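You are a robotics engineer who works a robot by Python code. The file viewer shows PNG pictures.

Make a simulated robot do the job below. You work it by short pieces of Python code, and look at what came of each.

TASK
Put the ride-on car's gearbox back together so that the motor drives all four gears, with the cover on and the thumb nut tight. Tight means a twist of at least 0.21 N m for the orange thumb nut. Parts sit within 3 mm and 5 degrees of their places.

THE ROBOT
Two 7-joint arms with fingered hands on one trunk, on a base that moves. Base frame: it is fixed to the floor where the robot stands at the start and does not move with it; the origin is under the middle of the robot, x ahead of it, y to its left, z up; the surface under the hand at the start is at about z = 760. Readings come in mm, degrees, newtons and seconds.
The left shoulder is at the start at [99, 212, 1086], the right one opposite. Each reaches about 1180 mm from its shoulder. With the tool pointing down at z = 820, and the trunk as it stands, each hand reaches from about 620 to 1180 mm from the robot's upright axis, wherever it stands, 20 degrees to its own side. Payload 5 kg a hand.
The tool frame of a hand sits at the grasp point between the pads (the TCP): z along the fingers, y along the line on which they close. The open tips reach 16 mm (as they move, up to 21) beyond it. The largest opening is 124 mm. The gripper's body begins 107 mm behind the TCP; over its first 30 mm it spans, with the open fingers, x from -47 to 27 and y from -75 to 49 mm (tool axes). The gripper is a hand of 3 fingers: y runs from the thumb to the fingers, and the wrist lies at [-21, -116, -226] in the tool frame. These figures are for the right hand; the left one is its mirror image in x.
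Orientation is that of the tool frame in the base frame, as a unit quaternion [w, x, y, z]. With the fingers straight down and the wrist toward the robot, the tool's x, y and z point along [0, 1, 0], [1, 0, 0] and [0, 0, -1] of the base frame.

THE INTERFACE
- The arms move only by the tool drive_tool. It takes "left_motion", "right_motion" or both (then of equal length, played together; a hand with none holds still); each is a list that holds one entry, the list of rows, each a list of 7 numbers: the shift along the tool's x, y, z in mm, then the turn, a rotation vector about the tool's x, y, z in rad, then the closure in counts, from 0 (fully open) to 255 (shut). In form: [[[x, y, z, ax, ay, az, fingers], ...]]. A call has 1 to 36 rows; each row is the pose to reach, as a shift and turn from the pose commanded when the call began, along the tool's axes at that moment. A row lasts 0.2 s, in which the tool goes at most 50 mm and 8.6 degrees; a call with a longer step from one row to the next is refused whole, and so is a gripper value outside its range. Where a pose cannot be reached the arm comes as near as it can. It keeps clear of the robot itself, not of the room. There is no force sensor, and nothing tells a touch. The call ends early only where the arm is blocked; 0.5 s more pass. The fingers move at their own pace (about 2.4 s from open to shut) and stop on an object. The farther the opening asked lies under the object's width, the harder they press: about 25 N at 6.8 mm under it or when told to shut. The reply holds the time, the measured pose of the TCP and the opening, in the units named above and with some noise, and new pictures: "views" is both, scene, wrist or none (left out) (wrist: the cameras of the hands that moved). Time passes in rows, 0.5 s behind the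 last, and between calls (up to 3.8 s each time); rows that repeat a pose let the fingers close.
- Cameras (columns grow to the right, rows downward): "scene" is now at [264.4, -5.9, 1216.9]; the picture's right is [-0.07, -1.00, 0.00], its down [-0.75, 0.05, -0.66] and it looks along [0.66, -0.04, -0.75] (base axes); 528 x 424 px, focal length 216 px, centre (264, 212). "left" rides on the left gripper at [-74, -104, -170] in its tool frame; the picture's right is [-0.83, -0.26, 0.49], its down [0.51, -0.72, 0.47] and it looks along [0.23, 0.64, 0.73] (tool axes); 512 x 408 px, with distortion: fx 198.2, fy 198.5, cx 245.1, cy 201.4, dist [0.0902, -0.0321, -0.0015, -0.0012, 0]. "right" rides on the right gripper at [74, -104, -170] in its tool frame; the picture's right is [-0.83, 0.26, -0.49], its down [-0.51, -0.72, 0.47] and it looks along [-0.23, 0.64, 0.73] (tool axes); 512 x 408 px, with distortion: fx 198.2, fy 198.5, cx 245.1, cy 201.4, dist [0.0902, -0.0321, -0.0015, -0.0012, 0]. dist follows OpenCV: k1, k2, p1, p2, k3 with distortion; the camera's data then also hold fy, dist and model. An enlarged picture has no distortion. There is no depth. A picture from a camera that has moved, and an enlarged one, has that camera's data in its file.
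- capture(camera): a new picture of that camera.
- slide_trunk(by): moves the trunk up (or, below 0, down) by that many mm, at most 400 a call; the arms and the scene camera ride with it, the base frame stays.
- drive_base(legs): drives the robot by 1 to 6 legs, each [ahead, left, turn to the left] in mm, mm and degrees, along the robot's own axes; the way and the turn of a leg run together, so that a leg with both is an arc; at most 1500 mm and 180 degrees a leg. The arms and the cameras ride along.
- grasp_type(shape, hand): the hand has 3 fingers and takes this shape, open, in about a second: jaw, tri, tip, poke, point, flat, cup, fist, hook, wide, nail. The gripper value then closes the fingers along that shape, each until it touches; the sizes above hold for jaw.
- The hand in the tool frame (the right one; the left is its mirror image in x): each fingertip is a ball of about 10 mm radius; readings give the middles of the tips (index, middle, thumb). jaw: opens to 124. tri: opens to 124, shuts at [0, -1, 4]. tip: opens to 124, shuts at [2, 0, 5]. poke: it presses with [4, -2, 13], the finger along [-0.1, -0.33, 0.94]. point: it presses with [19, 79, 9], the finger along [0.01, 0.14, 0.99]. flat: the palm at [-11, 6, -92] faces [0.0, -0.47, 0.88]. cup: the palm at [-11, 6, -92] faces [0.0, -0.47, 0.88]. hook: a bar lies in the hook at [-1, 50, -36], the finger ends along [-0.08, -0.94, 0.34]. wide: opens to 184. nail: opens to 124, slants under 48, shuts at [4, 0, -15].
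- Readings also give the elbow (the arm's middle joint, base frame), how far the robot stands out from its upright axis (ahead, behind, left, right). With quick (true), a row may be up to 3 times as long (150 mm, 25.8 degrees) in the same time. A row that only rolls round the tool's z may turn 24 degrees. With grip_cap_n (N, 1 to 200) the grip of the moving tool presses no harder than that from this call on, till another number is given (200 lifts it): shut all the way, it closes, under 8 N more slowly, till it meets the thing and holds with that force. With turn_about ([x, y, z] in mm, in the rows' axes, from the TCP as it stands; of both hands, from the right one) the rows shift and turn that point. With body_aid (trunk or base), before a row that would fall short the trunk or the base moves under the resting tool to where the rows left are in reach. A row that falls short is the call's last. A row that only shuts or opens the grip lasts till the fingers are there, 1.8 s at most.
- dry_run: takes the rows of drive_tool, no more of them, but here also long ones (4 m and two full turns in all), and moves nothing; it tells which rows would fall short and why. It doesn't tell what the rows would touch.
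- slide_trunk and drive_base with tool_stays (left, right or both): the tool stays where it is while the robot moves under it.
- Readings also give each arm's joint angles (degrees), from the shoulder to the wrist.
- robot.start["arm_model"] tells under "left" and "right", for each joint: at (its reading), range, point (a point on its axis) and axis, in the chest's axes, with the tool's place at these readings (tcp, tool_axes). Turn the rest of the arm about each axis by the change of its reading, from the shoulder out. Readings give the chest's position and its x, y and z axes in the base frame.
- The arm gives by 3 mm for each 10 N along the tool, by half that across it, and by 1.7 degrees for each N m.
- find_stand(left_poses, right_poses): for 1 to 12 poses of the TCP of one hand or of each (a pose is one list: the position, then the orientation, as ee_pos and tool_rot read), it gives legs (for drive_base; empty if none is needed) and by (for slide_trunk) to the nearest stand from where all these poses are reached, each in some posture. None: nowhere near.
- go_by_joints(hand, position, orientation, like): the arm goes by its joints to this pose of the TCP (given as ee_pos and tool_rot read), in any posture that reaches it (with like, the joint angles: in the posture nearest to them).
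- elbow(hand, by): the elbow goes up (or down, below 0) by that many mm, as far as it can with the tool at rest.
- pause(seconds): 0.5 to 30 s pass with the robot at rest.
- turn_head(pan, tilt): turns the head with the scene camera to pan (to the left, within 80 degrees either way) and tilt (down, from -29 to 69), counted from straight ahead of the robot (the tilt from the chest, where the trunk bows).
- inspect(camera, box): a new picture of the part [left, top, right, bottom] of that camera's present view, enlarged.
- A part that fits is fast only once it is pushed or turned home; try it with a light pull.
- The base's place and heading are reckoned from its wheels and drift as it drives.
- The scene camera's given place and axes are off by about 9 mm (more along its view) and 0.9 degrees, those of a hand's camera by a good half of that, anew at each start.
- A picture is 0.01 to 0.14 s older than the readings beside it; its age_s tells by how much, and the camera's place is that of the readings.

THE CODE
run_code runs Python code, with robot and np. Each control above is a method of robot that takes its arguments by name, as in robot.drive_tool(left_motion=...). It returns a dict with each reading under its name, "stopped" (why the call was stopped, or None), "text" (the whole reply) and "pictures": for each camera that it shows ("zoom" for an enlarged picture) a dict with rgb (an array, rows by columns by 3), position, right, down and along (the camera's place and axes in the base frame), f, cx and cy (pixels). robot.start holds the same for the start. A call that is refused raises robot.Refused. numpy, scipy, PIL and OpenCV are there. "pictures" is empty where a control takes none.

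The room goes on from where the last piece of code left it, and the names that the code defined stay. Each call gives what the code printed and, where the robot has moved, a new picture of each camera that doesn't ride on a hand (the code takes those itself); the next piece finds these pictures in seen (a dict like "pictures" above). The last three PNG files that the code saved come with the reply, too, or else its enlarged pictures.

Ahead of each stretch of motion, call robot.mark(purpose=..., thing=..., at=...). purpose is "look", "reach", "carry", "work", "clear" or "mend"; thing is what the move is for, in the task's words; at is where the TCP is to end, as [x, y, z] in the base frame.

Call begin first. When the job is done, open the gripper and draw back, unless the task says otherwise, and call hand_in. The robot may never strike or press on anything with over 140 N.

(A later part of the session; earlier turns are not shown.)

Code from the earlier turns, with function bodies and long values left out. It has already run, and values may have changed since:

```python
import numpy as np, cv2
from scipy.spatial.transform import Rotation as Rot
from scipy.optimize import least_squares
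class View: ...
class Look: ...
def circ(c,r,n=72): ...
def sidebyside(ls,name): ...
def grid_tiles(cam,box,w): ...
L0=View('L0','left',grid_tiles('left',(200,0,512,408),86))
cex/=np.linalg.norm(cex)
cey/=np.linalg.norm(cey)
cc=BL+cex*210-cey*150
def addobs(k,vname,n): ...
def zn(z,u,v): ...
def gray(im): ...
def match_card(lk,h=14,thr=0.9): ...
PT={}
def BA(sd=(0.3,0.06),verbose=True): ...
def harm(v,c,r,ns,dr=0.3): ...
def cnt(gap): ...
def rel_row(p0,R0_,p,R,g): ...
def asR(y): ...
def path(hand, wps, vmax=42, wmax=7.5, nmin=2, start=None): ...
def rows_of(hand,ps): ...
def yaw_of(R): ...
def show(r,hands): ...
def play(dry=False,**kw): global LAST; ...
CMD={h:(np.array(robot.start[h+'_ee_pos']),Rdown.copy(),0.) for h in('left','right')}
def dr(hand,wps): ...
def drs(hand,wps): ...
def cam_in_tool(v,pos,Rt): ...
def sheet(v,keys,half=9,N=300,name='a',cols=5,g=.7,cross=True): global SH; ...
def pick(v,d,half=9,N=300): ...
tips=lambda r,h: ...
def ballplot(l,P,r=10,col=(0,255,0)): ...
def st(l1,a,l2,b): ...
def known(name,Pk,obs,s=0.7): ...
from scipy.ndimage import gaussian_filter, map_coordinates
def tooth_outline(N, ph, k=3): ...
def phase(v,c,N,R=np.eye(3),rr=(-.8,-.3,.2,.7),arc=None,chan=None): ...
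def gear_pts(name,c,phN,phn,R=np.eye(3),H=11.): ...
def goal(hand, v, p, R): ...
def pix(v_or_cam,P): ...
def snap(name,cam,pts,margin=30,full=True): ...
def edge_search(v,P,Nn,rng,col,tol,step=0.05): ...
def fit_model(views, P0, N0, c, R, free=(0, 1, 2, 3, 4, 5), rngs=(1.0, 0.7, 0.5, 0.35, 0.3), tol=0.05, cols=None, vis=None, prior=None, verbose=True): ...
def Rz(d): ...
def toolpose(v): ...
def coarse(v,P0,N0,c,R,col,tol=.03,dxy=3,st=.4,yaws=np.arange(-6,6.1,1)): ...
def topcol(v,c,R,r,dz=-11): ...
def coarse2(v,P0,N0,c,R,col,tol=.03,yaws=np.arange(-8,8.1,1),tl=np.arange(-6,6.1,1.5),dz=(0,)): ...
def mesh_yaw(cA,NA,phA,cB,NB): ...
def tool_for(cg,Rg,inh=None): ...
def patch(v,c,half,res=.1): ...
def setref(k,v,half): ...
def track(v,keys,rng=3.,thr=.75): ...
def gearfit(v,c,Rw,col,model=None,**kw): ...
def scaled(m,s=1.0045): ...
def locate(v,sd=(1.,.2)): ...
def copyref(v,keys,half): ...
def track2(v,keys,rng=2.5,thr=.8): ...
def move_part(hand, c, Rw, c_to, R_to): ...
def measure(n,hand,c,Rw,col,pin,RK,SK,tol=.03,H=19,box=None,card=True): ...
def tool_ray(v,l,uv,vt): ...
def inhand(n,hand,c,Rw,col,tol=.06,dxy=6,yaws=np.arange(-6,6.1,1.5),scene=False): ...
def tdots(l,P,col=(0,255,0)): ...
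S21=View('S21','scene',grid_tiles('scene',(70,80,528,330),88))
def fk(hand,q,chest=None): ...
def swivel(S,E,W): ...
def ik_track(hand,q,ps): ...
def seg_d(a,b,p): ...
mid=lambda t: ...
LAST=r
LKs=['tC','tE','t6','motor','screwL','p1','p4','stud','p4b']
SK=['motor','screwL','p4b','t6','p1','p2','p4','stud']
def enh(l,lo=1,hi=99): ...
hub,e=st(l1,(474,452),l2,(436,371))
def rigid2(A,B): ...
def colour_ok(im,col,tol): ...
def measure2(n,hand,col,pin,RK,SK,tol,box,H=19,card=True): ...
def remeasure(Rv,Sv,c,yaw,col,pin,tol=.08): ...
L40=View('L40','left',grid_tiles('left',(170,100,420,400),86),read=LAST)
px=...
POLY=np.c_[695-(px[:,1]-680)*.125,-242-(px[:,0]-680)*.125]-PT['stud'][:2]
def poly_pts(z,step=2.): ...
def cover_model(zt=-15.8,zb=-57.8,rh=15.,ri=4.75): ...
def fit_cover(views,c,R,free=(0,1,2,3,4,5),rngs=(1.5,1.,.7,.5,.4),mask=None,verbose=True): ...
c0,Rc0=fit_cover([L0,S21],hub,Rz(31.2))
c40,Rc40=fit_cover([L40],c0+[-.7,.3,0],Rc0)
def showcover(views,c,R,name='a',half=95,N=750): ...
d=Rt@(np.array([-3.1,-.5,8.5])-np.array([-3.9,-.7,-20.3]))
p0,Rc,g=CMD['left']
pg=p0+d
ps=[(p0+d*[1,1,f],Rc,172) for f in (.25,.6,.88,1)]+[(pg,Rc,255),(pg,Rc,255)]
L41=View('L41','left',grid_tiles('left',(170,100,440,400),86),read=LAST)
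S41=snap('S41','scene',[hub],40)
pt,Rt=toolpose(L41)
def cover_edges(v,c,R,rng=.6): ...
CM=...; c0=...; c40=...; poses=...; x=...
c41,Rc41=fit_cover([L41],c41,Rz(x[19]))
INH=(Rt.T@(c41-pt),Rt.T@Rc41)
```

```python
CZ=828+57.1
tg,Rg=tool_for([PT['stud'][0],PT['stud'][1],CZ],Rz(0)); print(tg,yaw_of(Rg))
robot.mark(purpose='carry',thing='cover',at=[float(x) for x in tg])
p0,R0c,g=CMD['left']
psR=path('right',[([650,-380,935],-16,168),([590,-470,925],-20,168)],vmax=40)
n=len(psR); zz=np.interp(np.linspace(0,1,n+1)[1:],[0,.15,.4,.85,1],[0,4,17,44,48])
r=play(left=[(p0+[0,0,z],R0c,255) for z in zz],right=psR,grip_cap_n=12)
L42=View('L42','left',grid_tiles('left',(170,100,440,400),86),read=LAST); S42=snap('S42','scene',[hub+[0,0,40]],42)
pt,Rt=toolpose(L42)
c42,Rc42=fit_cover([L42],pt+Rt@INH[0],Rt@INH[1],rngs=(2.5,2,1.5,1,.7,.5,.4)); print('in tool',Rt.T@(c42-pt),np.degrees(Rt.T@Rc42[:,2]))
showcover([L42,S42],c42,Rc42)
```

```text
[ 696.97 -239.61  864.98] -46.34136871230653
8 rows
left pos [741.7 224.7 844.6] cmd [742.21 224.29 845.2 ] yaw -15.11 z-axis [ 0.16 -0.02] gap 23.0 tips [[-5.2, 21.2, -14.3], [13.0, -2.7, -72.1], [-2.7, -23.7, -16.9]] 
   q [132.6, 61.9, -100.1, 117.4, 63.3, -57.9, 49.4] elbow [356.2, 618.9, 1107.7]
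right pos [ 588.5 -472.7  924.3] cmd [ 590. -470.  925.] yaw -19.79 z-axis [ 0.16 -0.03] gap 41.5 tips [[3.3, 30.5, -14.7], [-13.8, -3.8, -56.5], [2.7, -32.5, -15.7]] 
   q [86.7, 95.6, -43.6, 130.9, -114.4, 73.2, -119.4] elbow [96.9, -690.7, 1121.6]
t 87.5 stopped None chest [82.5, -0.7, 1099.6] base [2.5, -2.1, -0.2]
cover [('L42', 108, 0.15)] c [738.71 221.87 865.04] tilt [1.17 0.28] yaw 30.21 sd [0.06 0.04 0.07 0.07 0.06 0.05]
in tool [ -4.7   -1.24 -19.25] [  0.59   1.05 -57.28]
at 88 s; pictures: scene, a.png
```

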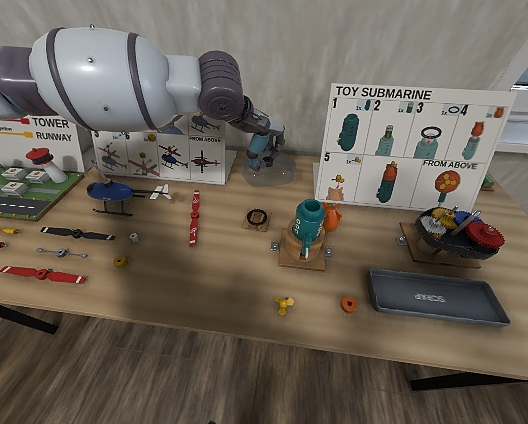

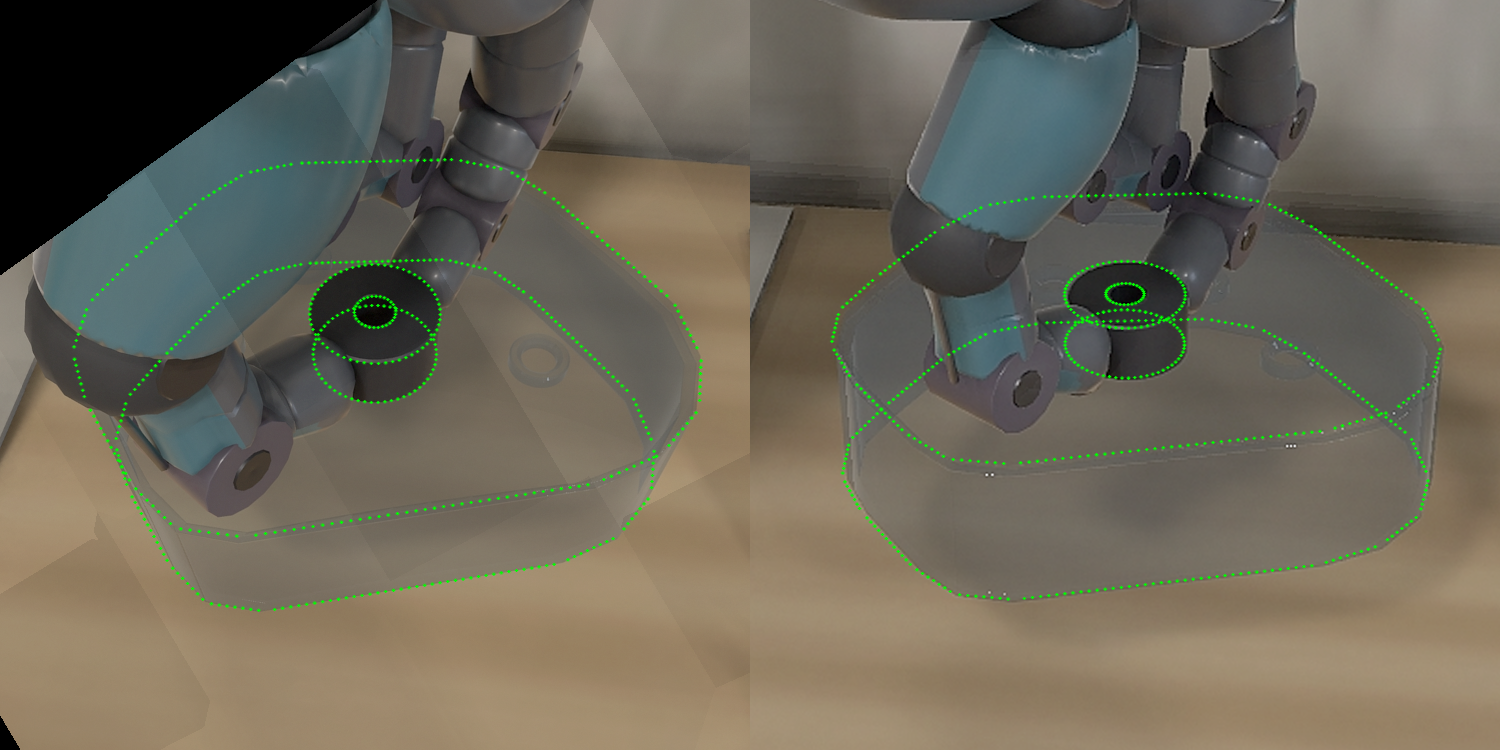

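```python
INH=(Rt.T@(c42-pt),Rt.T@Rc42)
tg,Rg=tool_for([PT['stud'][0],PT['stud'][1],925],Rz(0)); print(tg,yaw_of(Rg))
mid=lambda t:Rot.from_rotvec(Rot.from_matrix(Rg@R0c.T).as_rotvec()*t).as_matrix()@R0c
ps=path('left',[([730,222,915],mid(.05),255),([700,165,975],mid(.2),255),([690,30,988],mid(.5),255),([692,-140,982],mid(.85),255),(tg+[0,3,55],Rg,255),(tg,Rg,255)],vmax=34)
o=ik_track('left',LAST['left_joint angles'],ps)
rr=play(dry=True,left=ps)
if 'every row' in rr['text']:
    r=play(left=ps)
    L43=View('L43','left',grid_tiles('left',(170,100,490,408),86),read=LAST); S43=snap('S43','scene',[PT['p1'],PT['p4']+[0,0,50],PT['screwL'],PT['stud']+[0,0,40]],28,full=False)
    track2(L43,LKs,3.5,.7); track2(S43,SK,2.5,.7)
    pt,Rt=toolpose(L43); c=pt+Rt@INH[0]; Rw=Rt@INH[1]
    L43.look(c-[0,0,40],100,1000).gain(.7).dots(c+CM[0]@Rw.T,(0,255,0)).save('a'); S43.look(c-[0,0,40],100,1000).gain(.7).dots(c+CM[0]@Rw.T,(0,255,0)).save('b')
```

```text
[ 696.66 -239.44  905.83] -45.218364904045565
[741. 224. 861.] err 0.0 elbow [ 354.  616. 1116.] wrist [ 634.  275. 1087.] sw 94 [134.  62. -99. 118.  65. -59.  49.]
[736. 223. 889.] err 0.0 elbow [ 350.  618. 1126.] wrist [ 630.  275. 1114.] sw 94 [136.  62. -98. 118.  68. -61.  47.]
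[729. 222. 917.] err 0.0 elbow [ 346.  620. 1135.] wrist [ 624.  275. 1143.] sw 93 [138.  63. -97. 119.  71. -62.  45.]
[718. 208. 945.] err 0.0 elbow [ 347.  617. 1146.] wrist [ 614.  264. 1170.] sw 92 [140.  62. -96. 120.  74. -64.  45.]
[705. 182. 967.] err 0.0 elbow [ 357.  609. 1157.] wrist [ 603.  242. 1192.] sw 92 [142.  60. -95. 121.  75. -66.  46.]
[699. 156. 977.] err 0.0 elbow [ 372.  598. 1165.] wrist [ 598.  219. 1202.] sw 92 [142.  58. -94. 122.  76. -67.  47.]
[695. 127. 982.] err 0.0 elbow [ 390.  583. 1172.] wrist [ 596.  193. 1207.] sw 93 [143.  55. -94. 122.  76. -67.  48.]
[692.  94. 985.] err 0.0 elbow [ 410.  565. 1178.] wrist [ 596.  164. 1210.] sw 93 [143.  52. -93. 121.  77. -67.  49.]
[691.  60. 987.] err 0.0 elbow [ 431.  543. 1184.] wrist [ 597.  133. 1212.] sw 94 [143.  48. -93. 121.  76. -66.  50.]
[690.  27. 988.] err 0.0 elbow [ 451.  521. 1189.] wrist [ 598.  104. 1212.] sw 95 [142.  45. -93. 120.  76. -66.  50.]
[690.  -5. 988.] err 0.0 elbow [ 469.  498. 1193.] wrist [ 601.   75. 1212.] sw 96 [142.  41. -93. 118.  76. -66.  51.]
[690. -38. 987.] err 0.0 elbow [ 486.  473. 1195.] wrist [ 604.   46. 1211.] sw 96 [142.  37. -92. 117.  76. -65.  51.]
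[691. -70. 986.] err 0.0 elbow [ 502.  447. 1197.] wrist [ 607.   17. 1210.] sw 97 [142.  34. -92. 115.  76. -65.  50.]
[ 691. -102.  984.] err 0.0 elbow [ 516.  421. 1199.] wrist [ 610.  -12. 1208.] sw 97 [141.  30. -92. 113.  76. -64.  50.]
[ 692. -134.  982.] err 0.0 elbow [ 528.  393. 1199.] wrist [ 614.  -42. 1206.] sw 98 [141.  27. -92. 110.  76. -63.  50.]
[ 693. -170.  979.] err 0.0 elbow [ 541.  361. 1199.] wrist [ 617.  -75. 1203.] sw 98 [140.  23. -92. 107.  75. -63.  49.]
[ 695. -209.  973.] err 0.0 elbow [ 552.  326. 1196.] wrist [ 622. -112. 1197.] sw 98 [140.  18. -92. 104.  75. -62.  48.]
[ 697. -234.  964.] err 0.0 elbow [ 558.  302. 1191.] wrist [ 626. -136. 1188.] sw 99 [139.  15. -92. 101.  75. -61.  48.]
[ 697. -238.  944.] err 0.0 elbow [ 561.  298. 1181.] wrist [ 626. -140. 1168.] sw 99 [138.  15. -93. 102.  73. -60.  49.]
[ 697. -239.  918.] err 0.0 elbow [ 564.  297. 1167.] wrist [ 626. -141. 1142.] sw 99 [136.  15. -95. 102.  70. -59.  50.]
[ 697. -239.  906.] err 0.0 elbow [ 565.  297. 1160.] wrist [ 626. -141. 1129.] sw 99 [135.  15. -95. 102.  69. -59.  51.]
21 rows: every row is in reach
left fingertips at the last pose, as now bent (base frame): [[708.0, -257.0, 920.0], [702.0, -227.0, 977.0], [677.0, -224.0, 922.0]]
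21 rows
left pos [ 697.2 -240.7  905.6] cmd [ 696.66 -239.44  905.83] yaw -45.19 z-axis [ 1.14 -0.65] gap 22.9 tips [[-5.2, 21.2, -14.3], [13.0, -2.7, -72.1], [-2.7, -23.7, -16.9]] 
   q [135.8, 14.4, -96.1, 101.9, 69.4, -57.8, 51.1] elbow [563.7, 299.1, 1164.1]
t 92.2 stopped None chest [82.2, 0.4, 1098.9] base [2.5, -2.1, -0.2]
L43 [('tC', 0.98, (-0.95, -0.58)), ('tE', 0.74, (-0.92, -0.54)), ('t6', 'no', 0.39), ('motor', 0.84, (-0.91, -0.61)), ('screwL', 0.88, (-0.95, -0.41)), ('p1', 'no', 0.48), ('p4', 0.77, (-1.2, -0.48)), ('stud', 'no', 0.53)]
S43 [('motor', 0.94, (-0.2, 0.04)), ('screwL', 0.94, (-0.18, 0.09)), ('p4b', 'no', 0.69), ('t6', 'out'), ('p1', 0.85, (-0.21, 0.04)), ('p2', 0.72, (-0.19, -0.1)), ('p4', 0.83, (-0.27, 0.05)), ('stud', 'no', 0.25)]
at 92 s; pictures: scene, a.png, b.png
```

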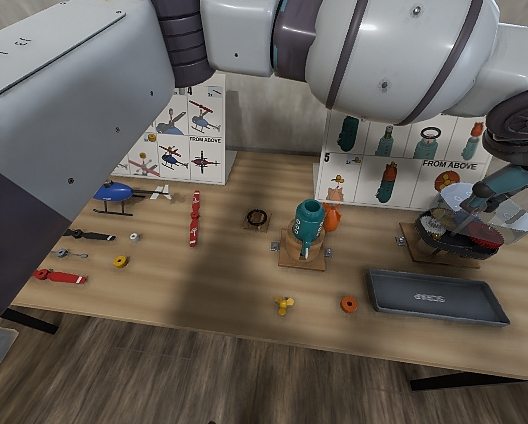

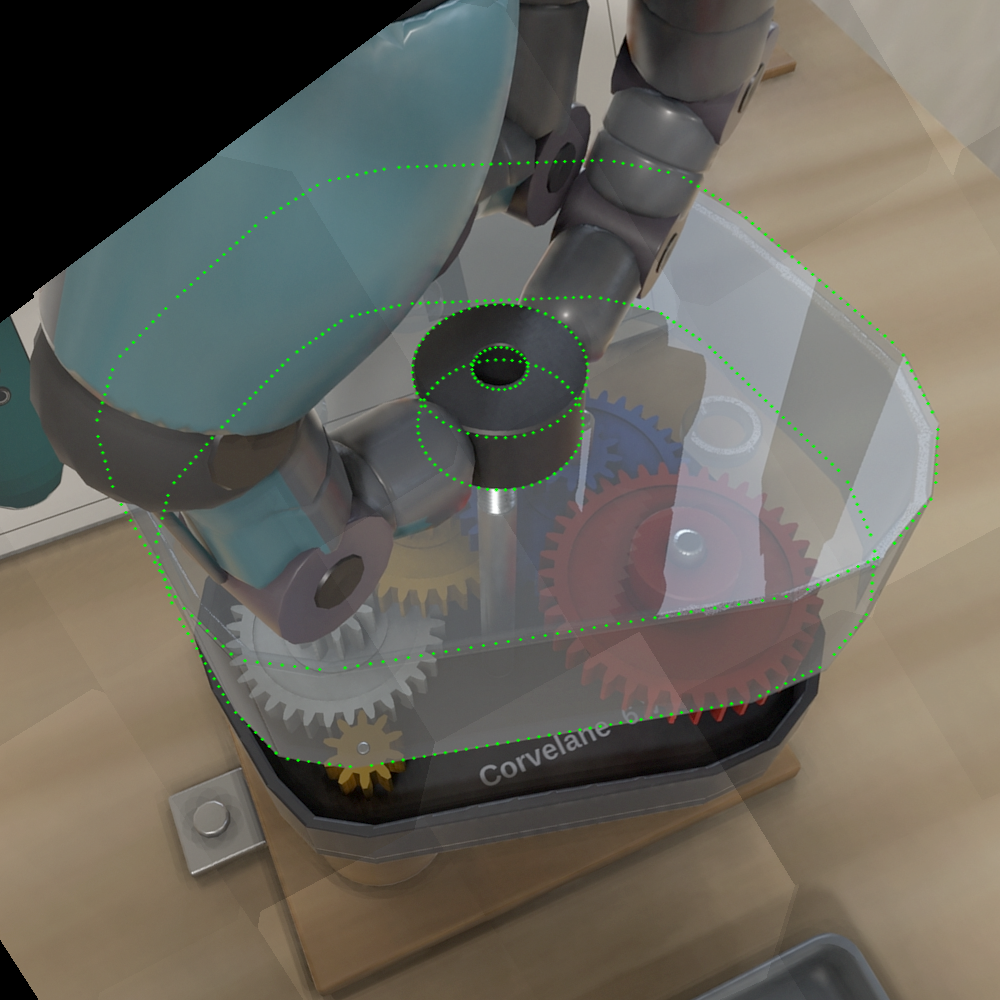

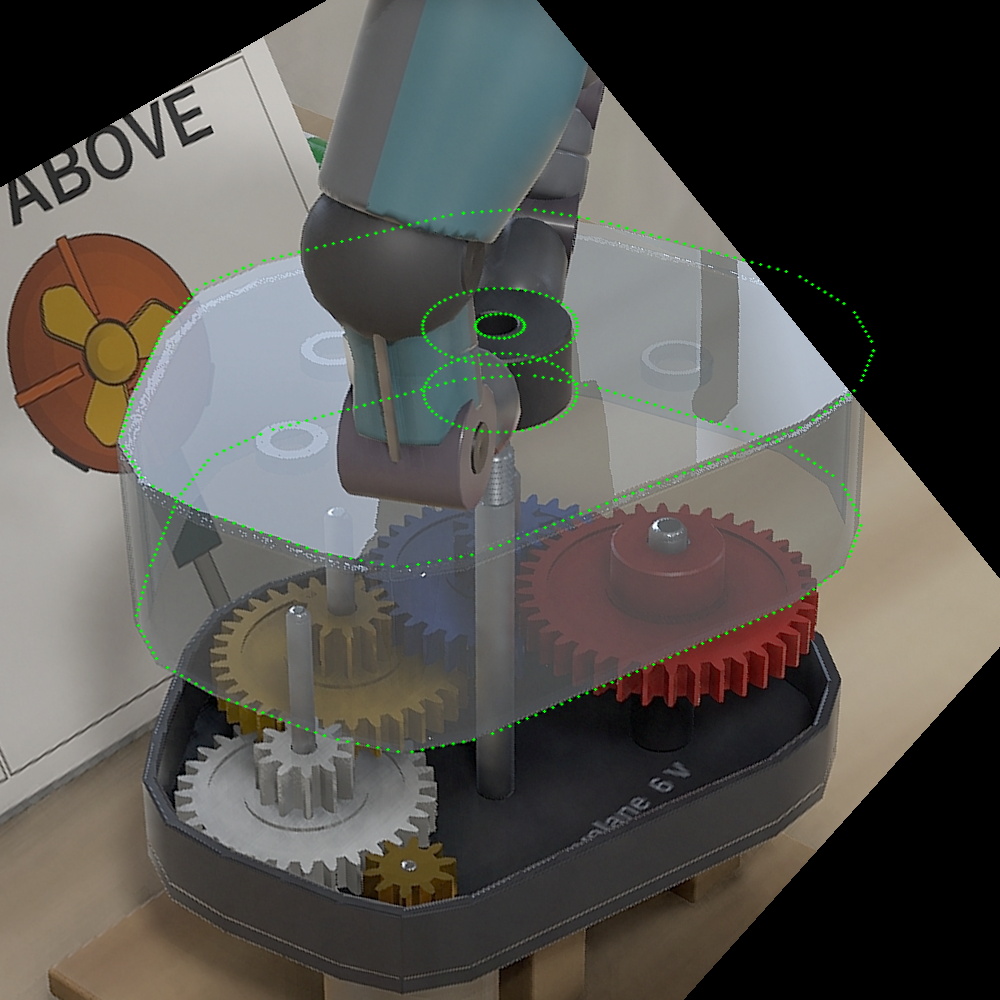

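```python
import inspect as _i
def fit_cover2(views,c,R,free=(0,1,2,3,4,5),rngs=(1.,.7,.5,.4)):
    P0,N0,K=CM; c=np.array(c,float); R=R.copy(); free=list(free)
    for rng in rngs:
        P=c+P0@R.T; Nn=N0@R.T; data=[]
        for v in views:
            p,_=v.pose(); vd=(p-P); vd/=np.linalg.norm(vd,axis=1,keepdims=True); facing=(vd*Nn).sum(1)
            use=np.where(K==0,facing<-.05,np.where(K==1,facing>.05,np.where(K==2,facing<0,np.where(K==3,facing>.1,False))))
            t=np.arange(-rng-.4,rng+.401,.05); im=v.sample(P[:,None]+t[None,:,None]*Nn[:,None]).astype(float)
            g=np.linalg.norm(gaussian_filter(np.log(im+5),(0,3,0),order=(0,1,0)),axis=2)/.05/1.73; g0=g.copy(); g[:,:8]=0; g[:,-8:]=0
            i=np.clip((g*np.exp(-.5*(t/rng)**2)).argmax(1),1,len(t)-2); r_=np.arange(len(P))
            a,b,c_=g0[r_,i-1],g0[r_,i],g0[r_,i+1]; good=use&(b>.1)&(b>=a*.98)&(b>=c_*.98)&(im.sum(2).min(1)>0)
            Q=P+Nn*t[i][:,None]; T=np.cross(Nn,R[:,2]); n0=v.norm(Q); tn=v.norm(Q+T*.1)-n0; tn/=np.linalg.norm(tn,axis=1,keepdims=True)
            data.append((v,good,n0[good],np.c_[-tn[good,1],tn[good,0]],v.pose()))
        def f(y,parts=False):
            x=np.zeros(6); x[free]=y; Pn=c+x[:3]+P0@(Rot.from_rotvec(np.radians(x[3:])).as_matrix()@R).T
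            r=[((v.norm(Pn[g],ps)-n0)*nn).sum(1)*1200 for v,g,n0,nn,ps in data]
            return r if parts else np.concatenate(r)
        s=least_squares(f,np.zeros(len(free)),loss='cauchy',f_scale=.8)
        x=np.zeros(6); x[free]=s.x; c=c+x[:3]; R=Rot.from_rotvec(np.radians(x[3:])).as_matrix()@R
    print('cover',[(d[0].name,int(d[1].sum()),round(float(np.median(np.abs(r))),2)) for d,r in zip(data,f(s.x,True))],'c',c,'off stud',(c-R[:,2]*18.3-PT['stud']),'rim z %.1f'%(c[2]-57.1),'tilt',np.degrees(R[:2,2]),'yaw %.2f'%np.degrees(np.arctan2(R[1,0],R[0,0])))
    return c,R
try: match_card(Look(L43,cc,230,920,cex,cey))
except Exception as e: print(e)
locate(L43); locate(S43,(.5,.06))
pt,Rt=toolpose(L43); c=pt+Rt@INH[0]; Rw=Rt@INH[1]
c43,Rc43=fit_cover2([L43],c,Rw); print(Rt.T@(c43-pt))
fit_cover2([S43],c43,Rc43,free=(0,1)); cj,Rj=fit_cover2([L43,S43],c43,Rc43)
showcover([L43,S43],cj,Rj)
```

```text
L43 inl 8 matched 0
locate L43 5 rms 0.39 [-1.11  0.78 -0.15  0.12 -0.02 -0.08] []
locate S43 5 rms 0.16 [ 0.06 -0.05  0.06 -0.   -0.   -0.02] []
cover [('L43', 122, 0.19)] c [ 692.66 -242.03  925.62] off stud [ 0.32 -0.39  8.  ] rim z 868.5 tilt [0.89 0.4 ] yaw -0.40
[ -4.5   -0.97 -19.18]
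cover [('S43', 93, 0.17)] c [ 691.87 -241.85  925.62] off stud [-0.47 -0.21  8.  ] rim z 868.5 tilt [0.89 0.4 ] yaw -0.40
cover [('L43', 127, 0.22), ('S43', 99, 0.24)] c [ 692.94 -242.06  925.25] off stud [ 0.53 -0.48  7.63] rim z 868.2 tilt [1.12 0.61] yaw -0.50
at 92 s; pictures: a.png
```

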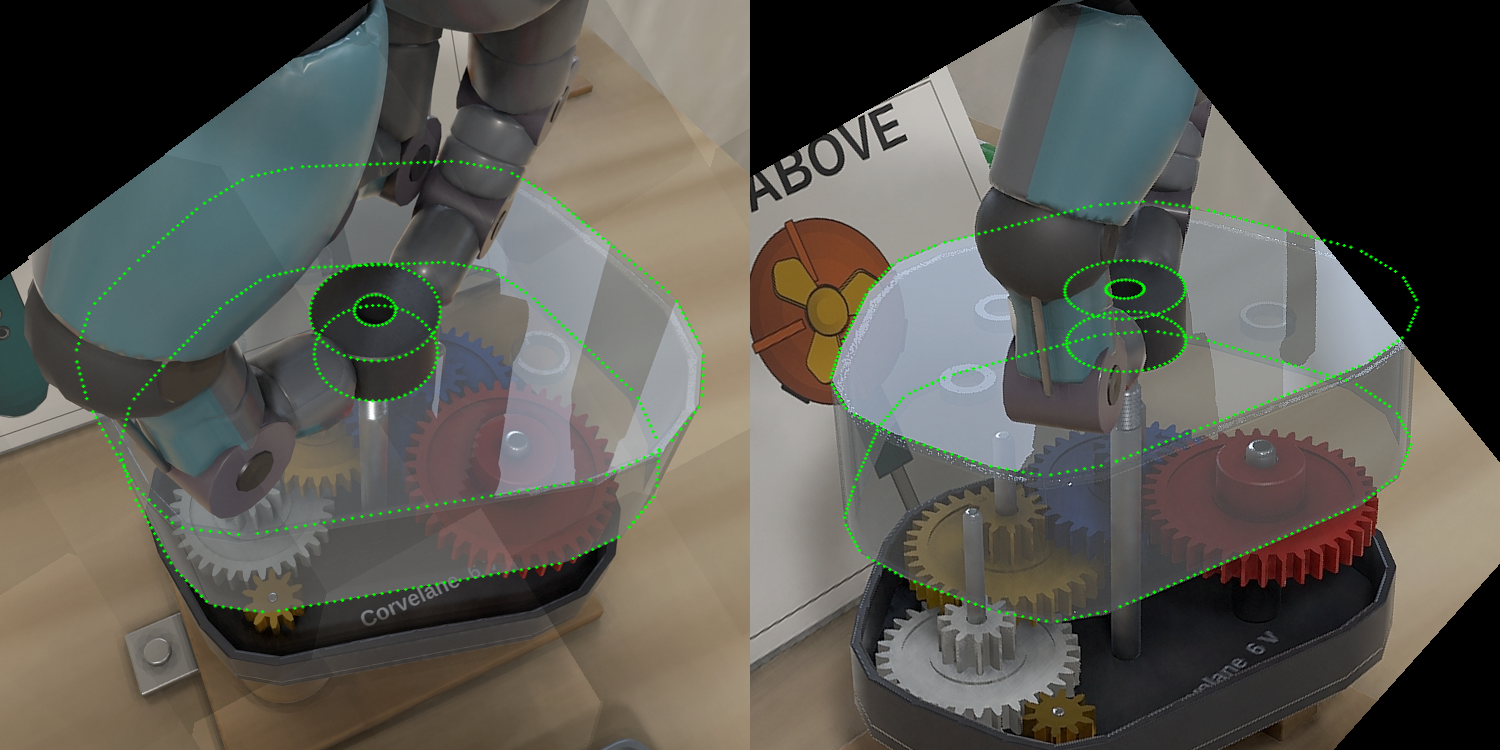

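```python
cm=(c43+cj)/2; Rm=Rot.from_matrix([Rc43,Rj]).mean().as_matrix()
pg,Rc=move_part('left',cm,Rm,[PT['stud'][0],PT['stud'][1],cm[2]],Rz(0)); print(pg-CMD['left'][0])
r=play(left=[(pg+[0,0,-z],Rc,255) for z in (2,5,8,11,15,19)])
def meas_cover(n):
    Lv=View('L%d'%n,'left',grid_tiles('left',(170,100,490,408),86),read=LAST); Sv=snap('S%d'%n,'scene',[PT['p1'],PT['p4']+[0,0,50],PT['screwL'],PT['stud']+[0,0,30]],28,full=False)
    track2(Lv,LKs,3.5,.7); track2(Sv,SK,2.5,.7); locate(Lv); locate(Sv,(.5,.06))
    pt,Rt=toolpose(Lv)
    c,Rw=fit_cover2([Lv],pt+Rt@INH[0],Rt@INH[1],rngs=(2,1.4,1,.7,.5,.4)); print('in tool',Rt.T@(c-pt),np.degrees(Rt.T@Rw[:,2]),'tool-cmd',pt-CMD['left'][0])
    cj,Rj=fit_cover2([Lv,Sv],c,Rw); showcover([Lv,Sv],cj,Rj)
    return c,Rw,cj,Rj,Lv,Sv
c44,Rc44,cj,Rj,L44,S44=meas_cover(44)
```

```text
[-0.42  0.48  0.09]
6 rows
left pos [ 695.8 -238.9  885.8] cmd [ 696.23 -238.96  886.92] yaw -44.58 z-axis [ 1.9  -0.08] gap 22.9 tips [[-5.2, 21.2, -14.3], [13.0, -2.7, -72.1], [-2.7, -23.7, -16.9]] 
   q [134.8, 14.3, -97.0, 102.9, 66.1, -58.0, 53.2] elbow [564.5, 295.7, 1155.0]
t 93.9 stopped None chest [82.6, 0.2, 1098.9] base [2.5, -2.1, -0.2]
L44 [('tC', 0.79, (-2.1, 0.29)), ('tE', 'no', 0.69), ('t6', 'no', 0.62), ('motor', 0.9, (-2.13, 0.05)), ('screwL', 0.87, (-2.09, 0.09)), ('p1', 'no', 0.39), ('p4', 0.76, (-2.74, 0.6)), ('stud', 'no', 0.52)]
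S44 [('motor', 0.9, (-0.21, -0.09)), ('screwL', 0.91, (-0.17, 0.01)), ('p4b', 'no', 0.64), ('t6', 'out'), ('p1', 0.84, (-0.22, -0.09)), ('p2', 'no', 0.37), ('p4', 0.8, (-0.35, -0.05)), ('stud', 'no', 0.38)]
locate L44 4 rms 0.31 [-1.63 -0.29 -0.48  0.18 -0.11 -0.14] []
locate S44 4 rms 0.14 [ 0.02 -0.06  0.08 -0.   -0.   -0.02] []
cover [('L44', 131, 0.18)] c [ 690.82 -240.98  907.73] off stud [-1.03  0.85 -9.89] rim z 850.6 tilt [-0.65 -0.22] yaw -0.24
in tool [ -4.45  -0.87 -19.03] [  0.55   1.4  -57.28] tool-cmd [-0.99  0.41  1.91]
cover [('L44', 121, 0.17), ('S44', 86, 0.18)] c [ 691.08 -241.07  907.44] off stud [ -0.85   0.76 -10.18] rim z 850.3 tilt [-0.42 -0.2 ] yaw -0.22
at 94 s; pictures: scene, a.png
```

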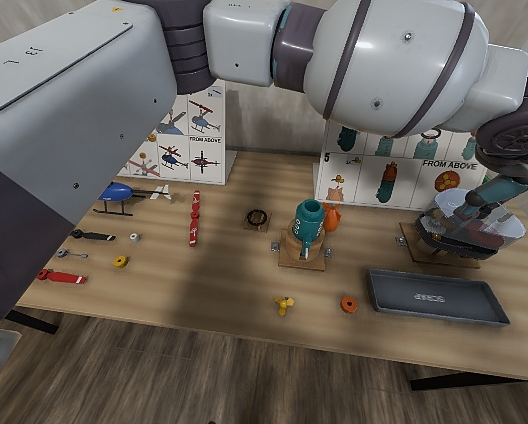

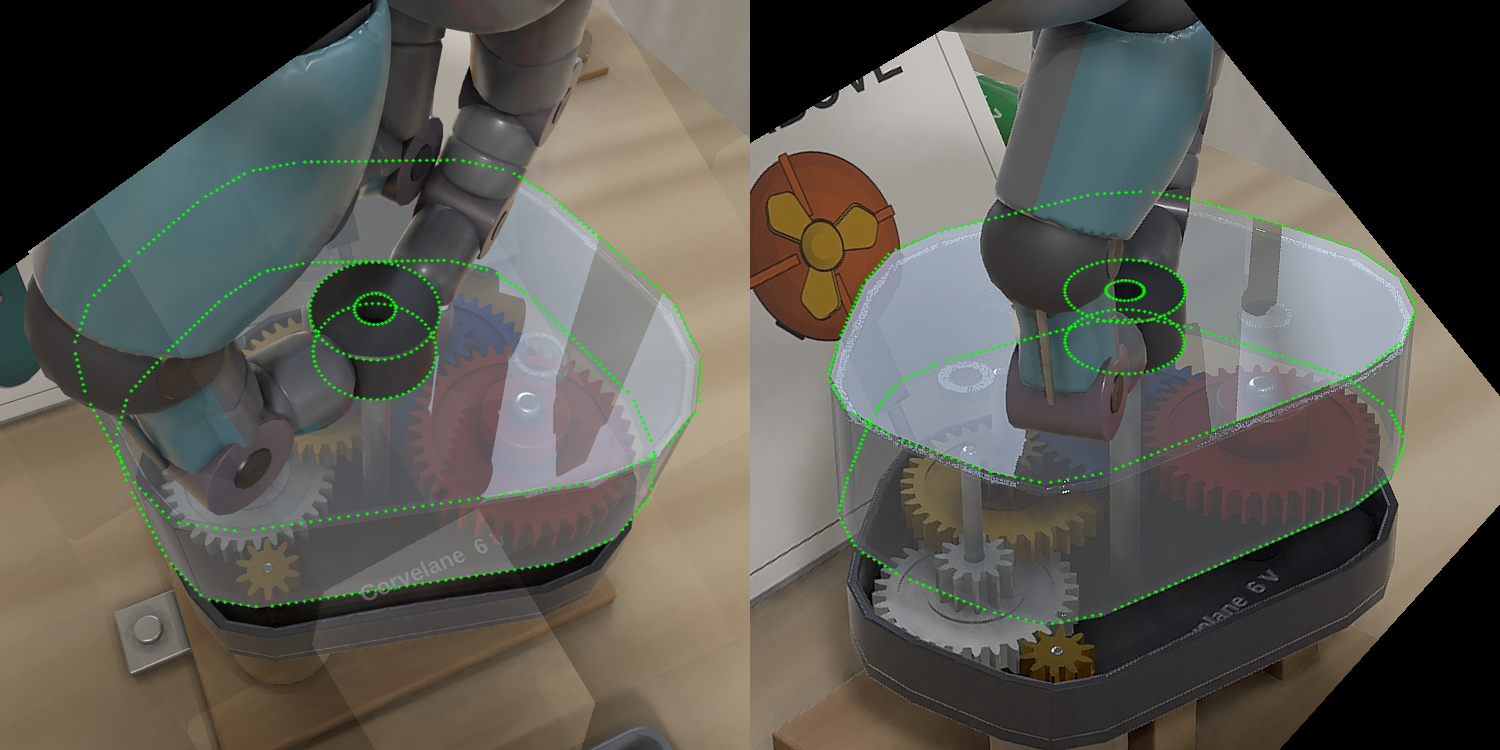

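```python
cm=(c44+cj)/2; Rm=Rot.from_matrix([Rc44,Rj]).mean().as_matrix()
Rhalf=Rot.from_matrix([Rm,Rz(0.1),Rz(0.1)]).mean().as_matrix()
pg,Rc=move_part('left',cm,Rm,cm+[.85,-.65,0],Rhalf); print(pg-CMD['left'][0])
r=play(left=[(pg+[0,0,-z],Rc,255) for z in (3,8,13,17,19.5,21.5,23)])
c45,Rc45,cj,Rj,L45,S45=meas_cover(45)
S45.look([670,-250,832],45,1000).gain(.6).save('b')
```

```text
[ 0.71 -0.68 -0.04]
7 rows
left pos [ 697.9 -239.   865.1] cmd [ 696.95 -239.64  863.89] yaw -44.73 z-axis [ 2.04 -0.14] gap 23.4 tips [[-4.7, 19.9, -15.3], [13.0, -2.7, -72.1], [-2.7, -23.7, -16.9]] 
   q [134.3, 14.2, -98.3, 102.8, 64.6, -56.9, 54.1] elbow [571.0, 297.1, 1144.2]
t 95.6 stopped None chest [82.5, 0.0, 1094.9] base [2.5, -2.1, -0.2]
L45 [('tC', 'no', 0.42), ('tE', 0.78, (-0.05, 1.27)), ('t6', 'no', 0.28), ('motor', 0.82, (0.14, 1.49)), ('screwL', 0.85, (-0.07, 2.02)), ('p1', 'no', 0.37), ('p4', 0.74, (0.02, 1.03)), ('stud', 0.92, (0.94, 1.22))]
S45 [('motor', 0.84, (-0.19, -0.05)), ('screwL', 0.92, (-0.12, -0.02)), ('p4b', 'no', 0.43), ('t6', 0.89, (-0.09, -0.08)), ('p1', 'no', 0.7), ('p2', 'no', 0.44), ('p4', 0.87, (-0.25, -0.02)), ('stud', 'no', 0.25)]
locate L45 5 rms 0.86 [ 1.26 -0.26  1.47  0.12 -0.14 -0.07] [('p4', 1.3)]
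locate S45 4 rms 0.12 [-0.   -0.06  0.03  0.   -0.   -0.01] []
cover [('L45', 126, 0.17)] c [ 691.76 -241.49  886.15] off stud [ -0.24   0.39 -31.48] rim z 829.0 tilt [-0.17 -0.33] yaw -0.18
in tool [ -4.92  -1.04 -19.72] [  0.95   1.74 -57.26] tool-cmd [-0.28  0.85  2.7 ]
cover [('L45', 118, 0.19), ('S45', 119, 0.16)] c [ 692.03 -241.48  885.79] off stud [ -0.03   0.33 -31.84] rim z 828.7 tilt [ 0.02 -0.16] yaw -0.25
at 96 s; pictures: scene, a.png, b.png
```

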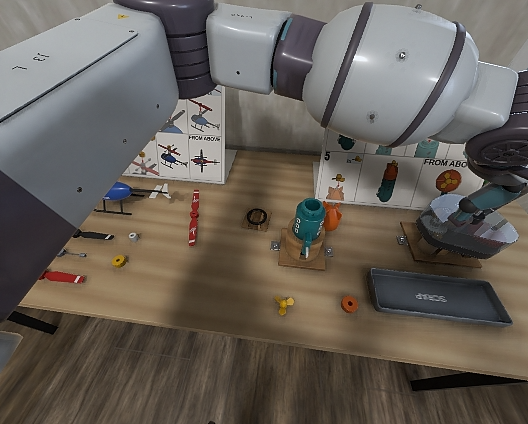

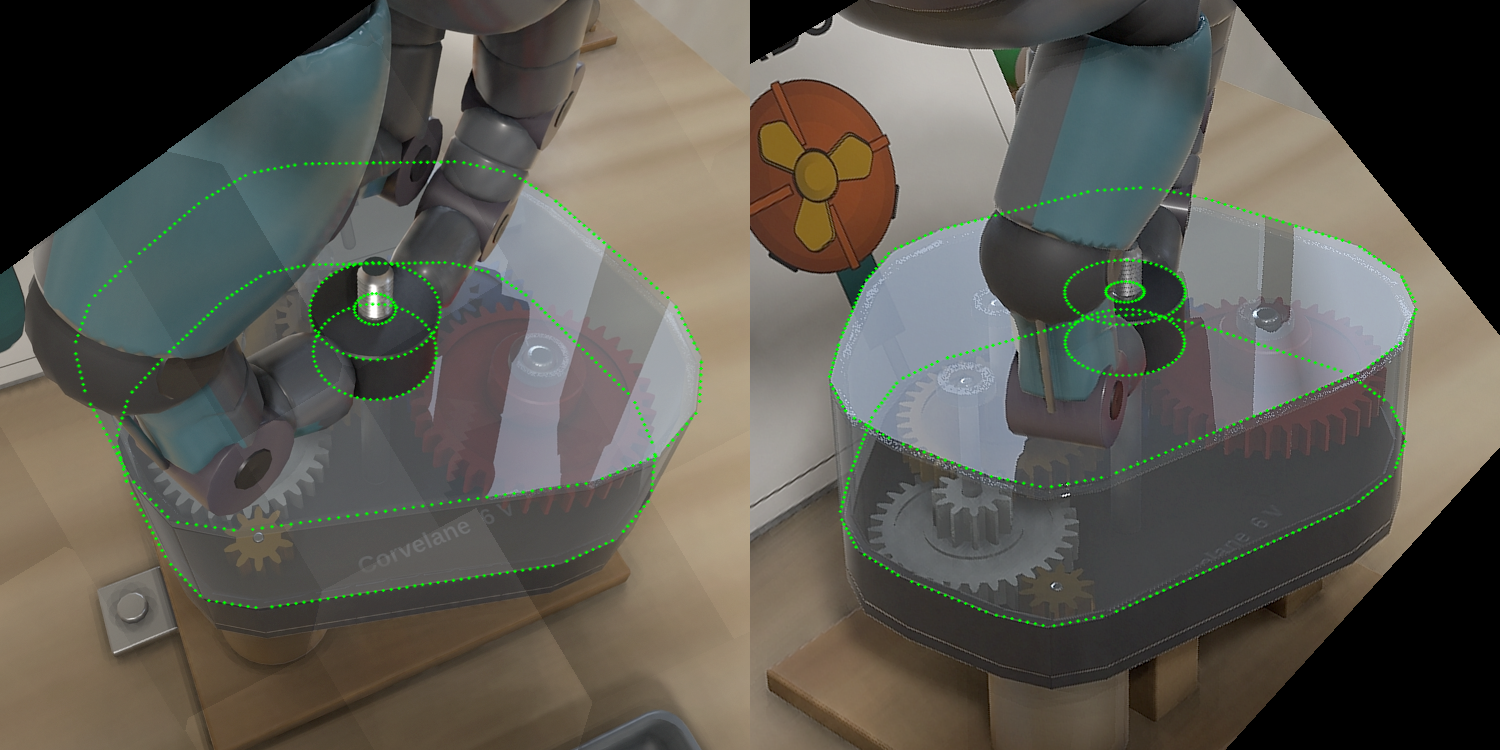

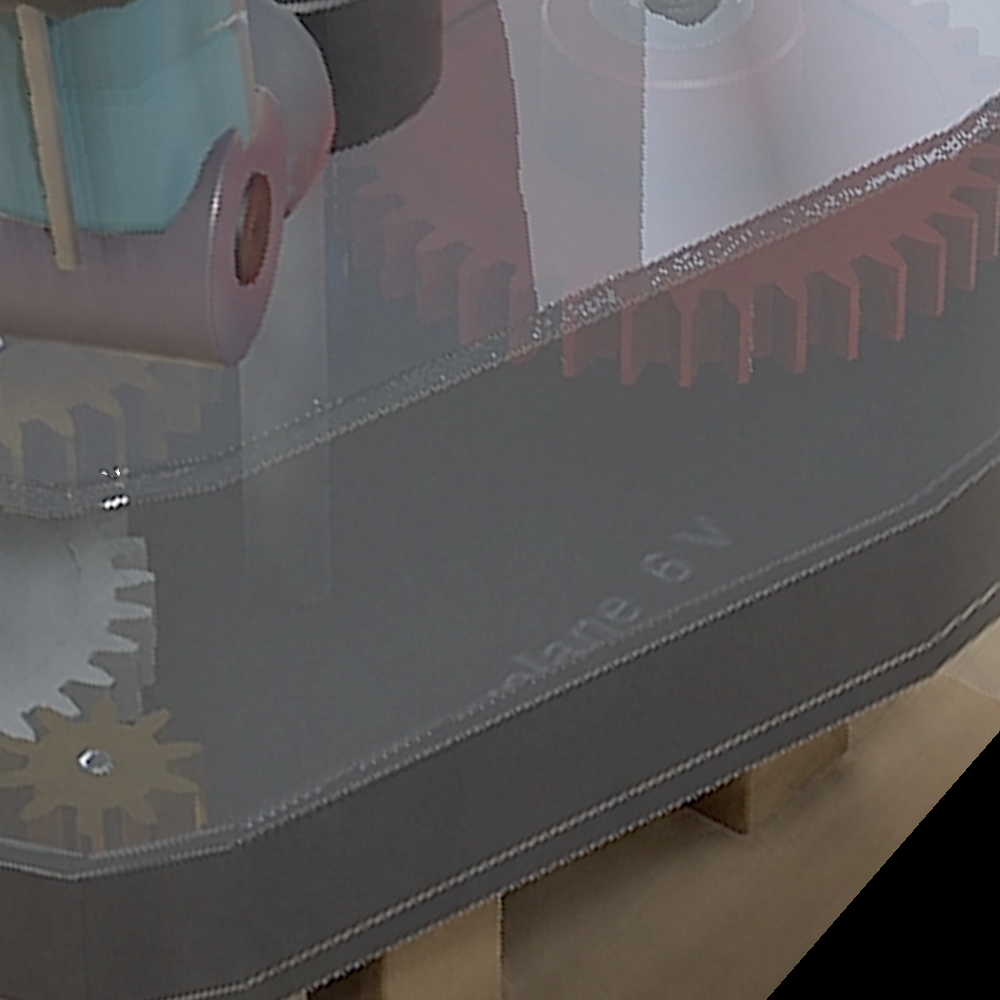

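```python
import inspect as _i
from PIL import Image
p=robot.capture(camera='scene')['pictures']['scene']
z=robot.inspect(camera='scene',box=[0,0,528,424])['pictures']['zoom']
Image.fromarray(z['rgb']).save('a.png')
p=robot.inspect(camera='left',box=[0,0,512,408])['pictures']['zoom']
Image.fromarray(p['rgb']).save('b.png')
print({k:v for k,v in LAST.items() if k not in('pictures','text')})
N=np.array([472.57,-58.92,773.4])
for y in [-110,-90,-70,-50,-30,0]:
    print(y, drs('left',[((697,-240,930),-45),((N[0],N[1],900),y),((N[0],N[1],758),y)]))
```

```text
{'stopped': None, 'clock': 95.6, 'left_ee_pos': [697.9, -239.0, 865.1], 'left_tool_rot': [0.008, 0.923, 0.385, 0.016], 'left_finger_gap': 23.4, 'left_shape': 'nail', 'left_fingertips': [[-4.7, 19.9, -15.3], [13.0, -2.7, -72.1], [-2.7, -23.7, -16.9]], 'left_joint angles': [134.3, 14.2, -98.3, 102.8, 64.6, -56.9, 54.1], 'left_elbow': [571.0, 297.1, 1144.2], 'right_ee_pos': [588.3, -472.7, 924.6], 'right_tool_rot': [0.001, 0.818, 0.575, 0.001], 'right_finger_gap': 41.5, 'right_shape': 'nail', 'right_fingertips': [[3.3, 30.5, -14.7], [-13.8, -3.8, -56.5], [2.7, -32.5, -15.7]], 'right_joint angles': [88.5, 95.5, -44.6, 130.9, -114.1, 73.8, -119.6], 'right_elbow': [101.5, -690.3, 1117.5], "left joints allow a turn about the tool's z of": [200.0, -140.0], 'trunk travel left (down, up)': [-275.0, 288.0], 'robot x, y, heading': [2.5, -2.1, -0.2], 'stands out': [752.0, 298.0, 363.0, 774.0], 'chest position': [82.5, 0.0, 1094.9], 'chest axes': [[0.8061, 0.0, -0.5917], [-0.0001, 1.0, -0.0001], [0.5917, 0.0001, 0.8061]], 'head pan, tilt': [22.0, 48.5]}
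-110 every row is in reach
-90 every row is in reach
-70 every row is in reach
-50 every row is in reach
-30 left hand would fall short: row 2, 3 (row 2: joint 4 at its end (1 is at the shoulder); short by 10.0 mm and 0.0 degrees; another posture of the arm reaches the last pose; with body_aid the robot looks for a place from which the rows are in reach)
0 every row is in reach
at 96 s; pictures: scene, a.png, b.png
```

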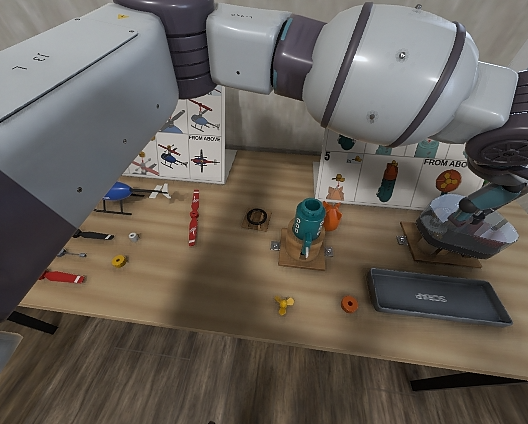

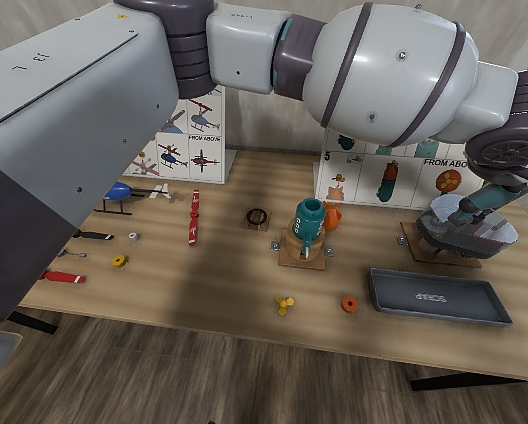

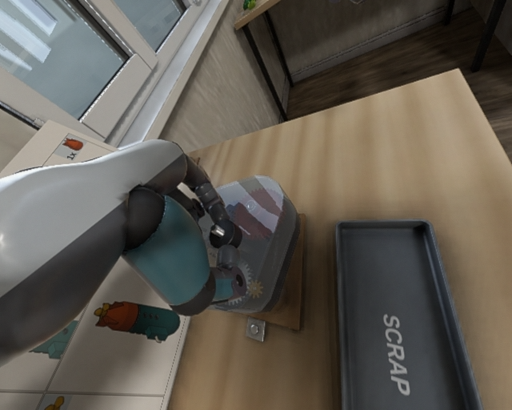

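```python
Sv=snap('S200','scene',[N+[0,0,0],N+[0,0,-13]],30,full=False)
Rv=snap('R200','right',[PT['stud'],PT['stud']+[0,0,-40]],50)
sidebyside([Sv.look(N-[0,0,6],30,700).gain(.8),Rv.look(PT['stud']-[0,0,10],50,700).gain(.7)],'a')
p=robot.inspect(camera='right',box=[0,0,512,408])['pictures']['zoom']
Image.fromarray(p['rgb']).save('b.png')
```

```text
at 96 s; pictures: a.png, b.png
```

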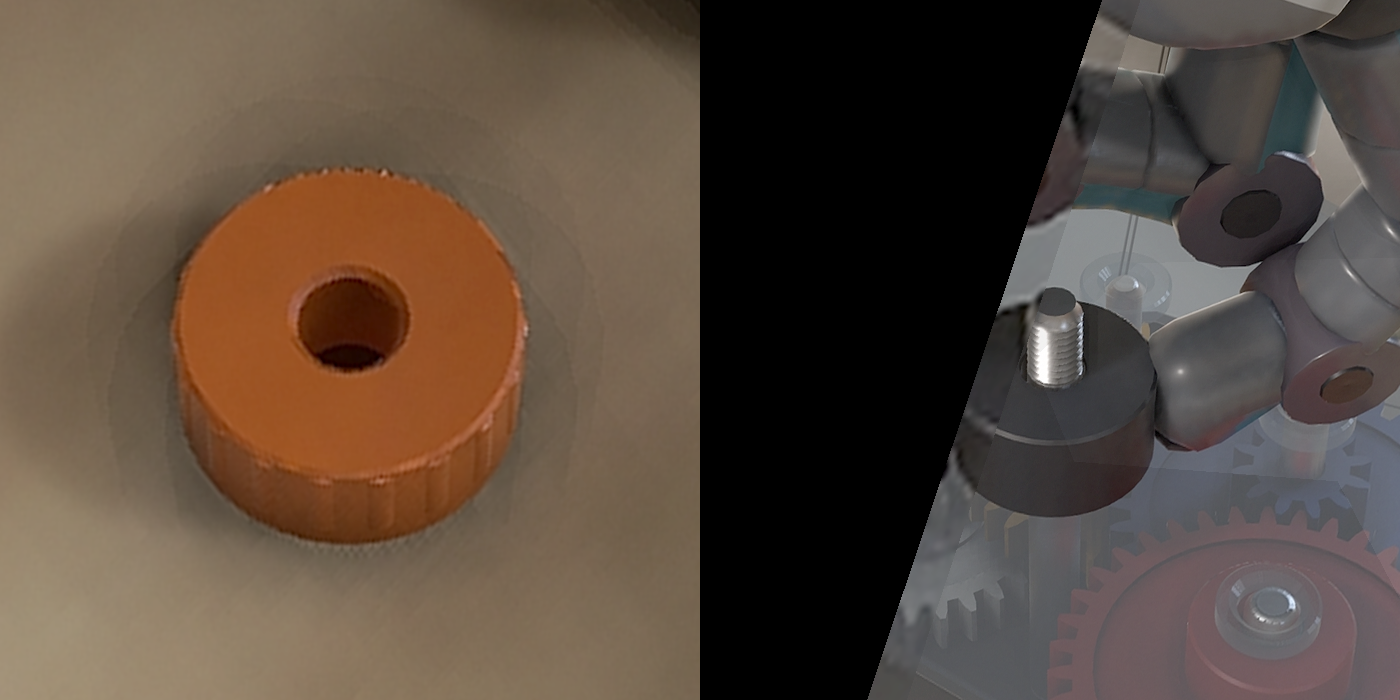

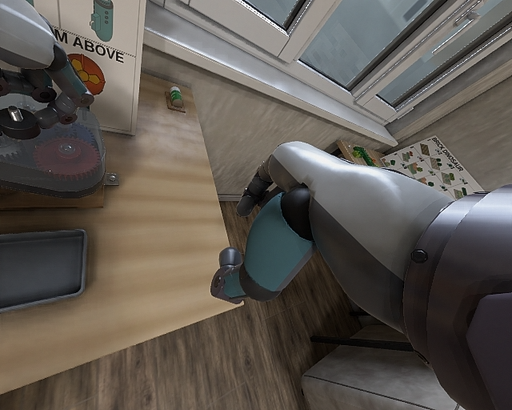

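```python
pt=np.array([697.3,-239.4,864.5]); Rt=CMD['left'][1]
Rv=snap('R201','right',[PT['stud'],PT['stud']+[0,0,-40],pt+Rt@[0,80,-60]],60)
g=[pt+Rt@[-4,y,z] for y in range(10,91,10) for z in range(-5,-76,-10)]
l=Rv.look(pt+Rt@[-4,45,-35],70,900).gain(.7)
l.dots(np.array(g),(0,255,0))
Sv=snap('S201','scene',[N+[0,0,0],[560,-90,790],[482,-130,790],[563,65,917],[480,65,760]],30,full=False)
t=Sv.top(np.array([510,-60,788.]),90,900).gain(.8)
t.dots(np.array([[x,y,788.] for x in range(440,600,20) for y in range(-140,30,20)]),(0,255,0))
sidebyside([l,t],'a')
```

```text
at 96 s; pictures: a.png
```

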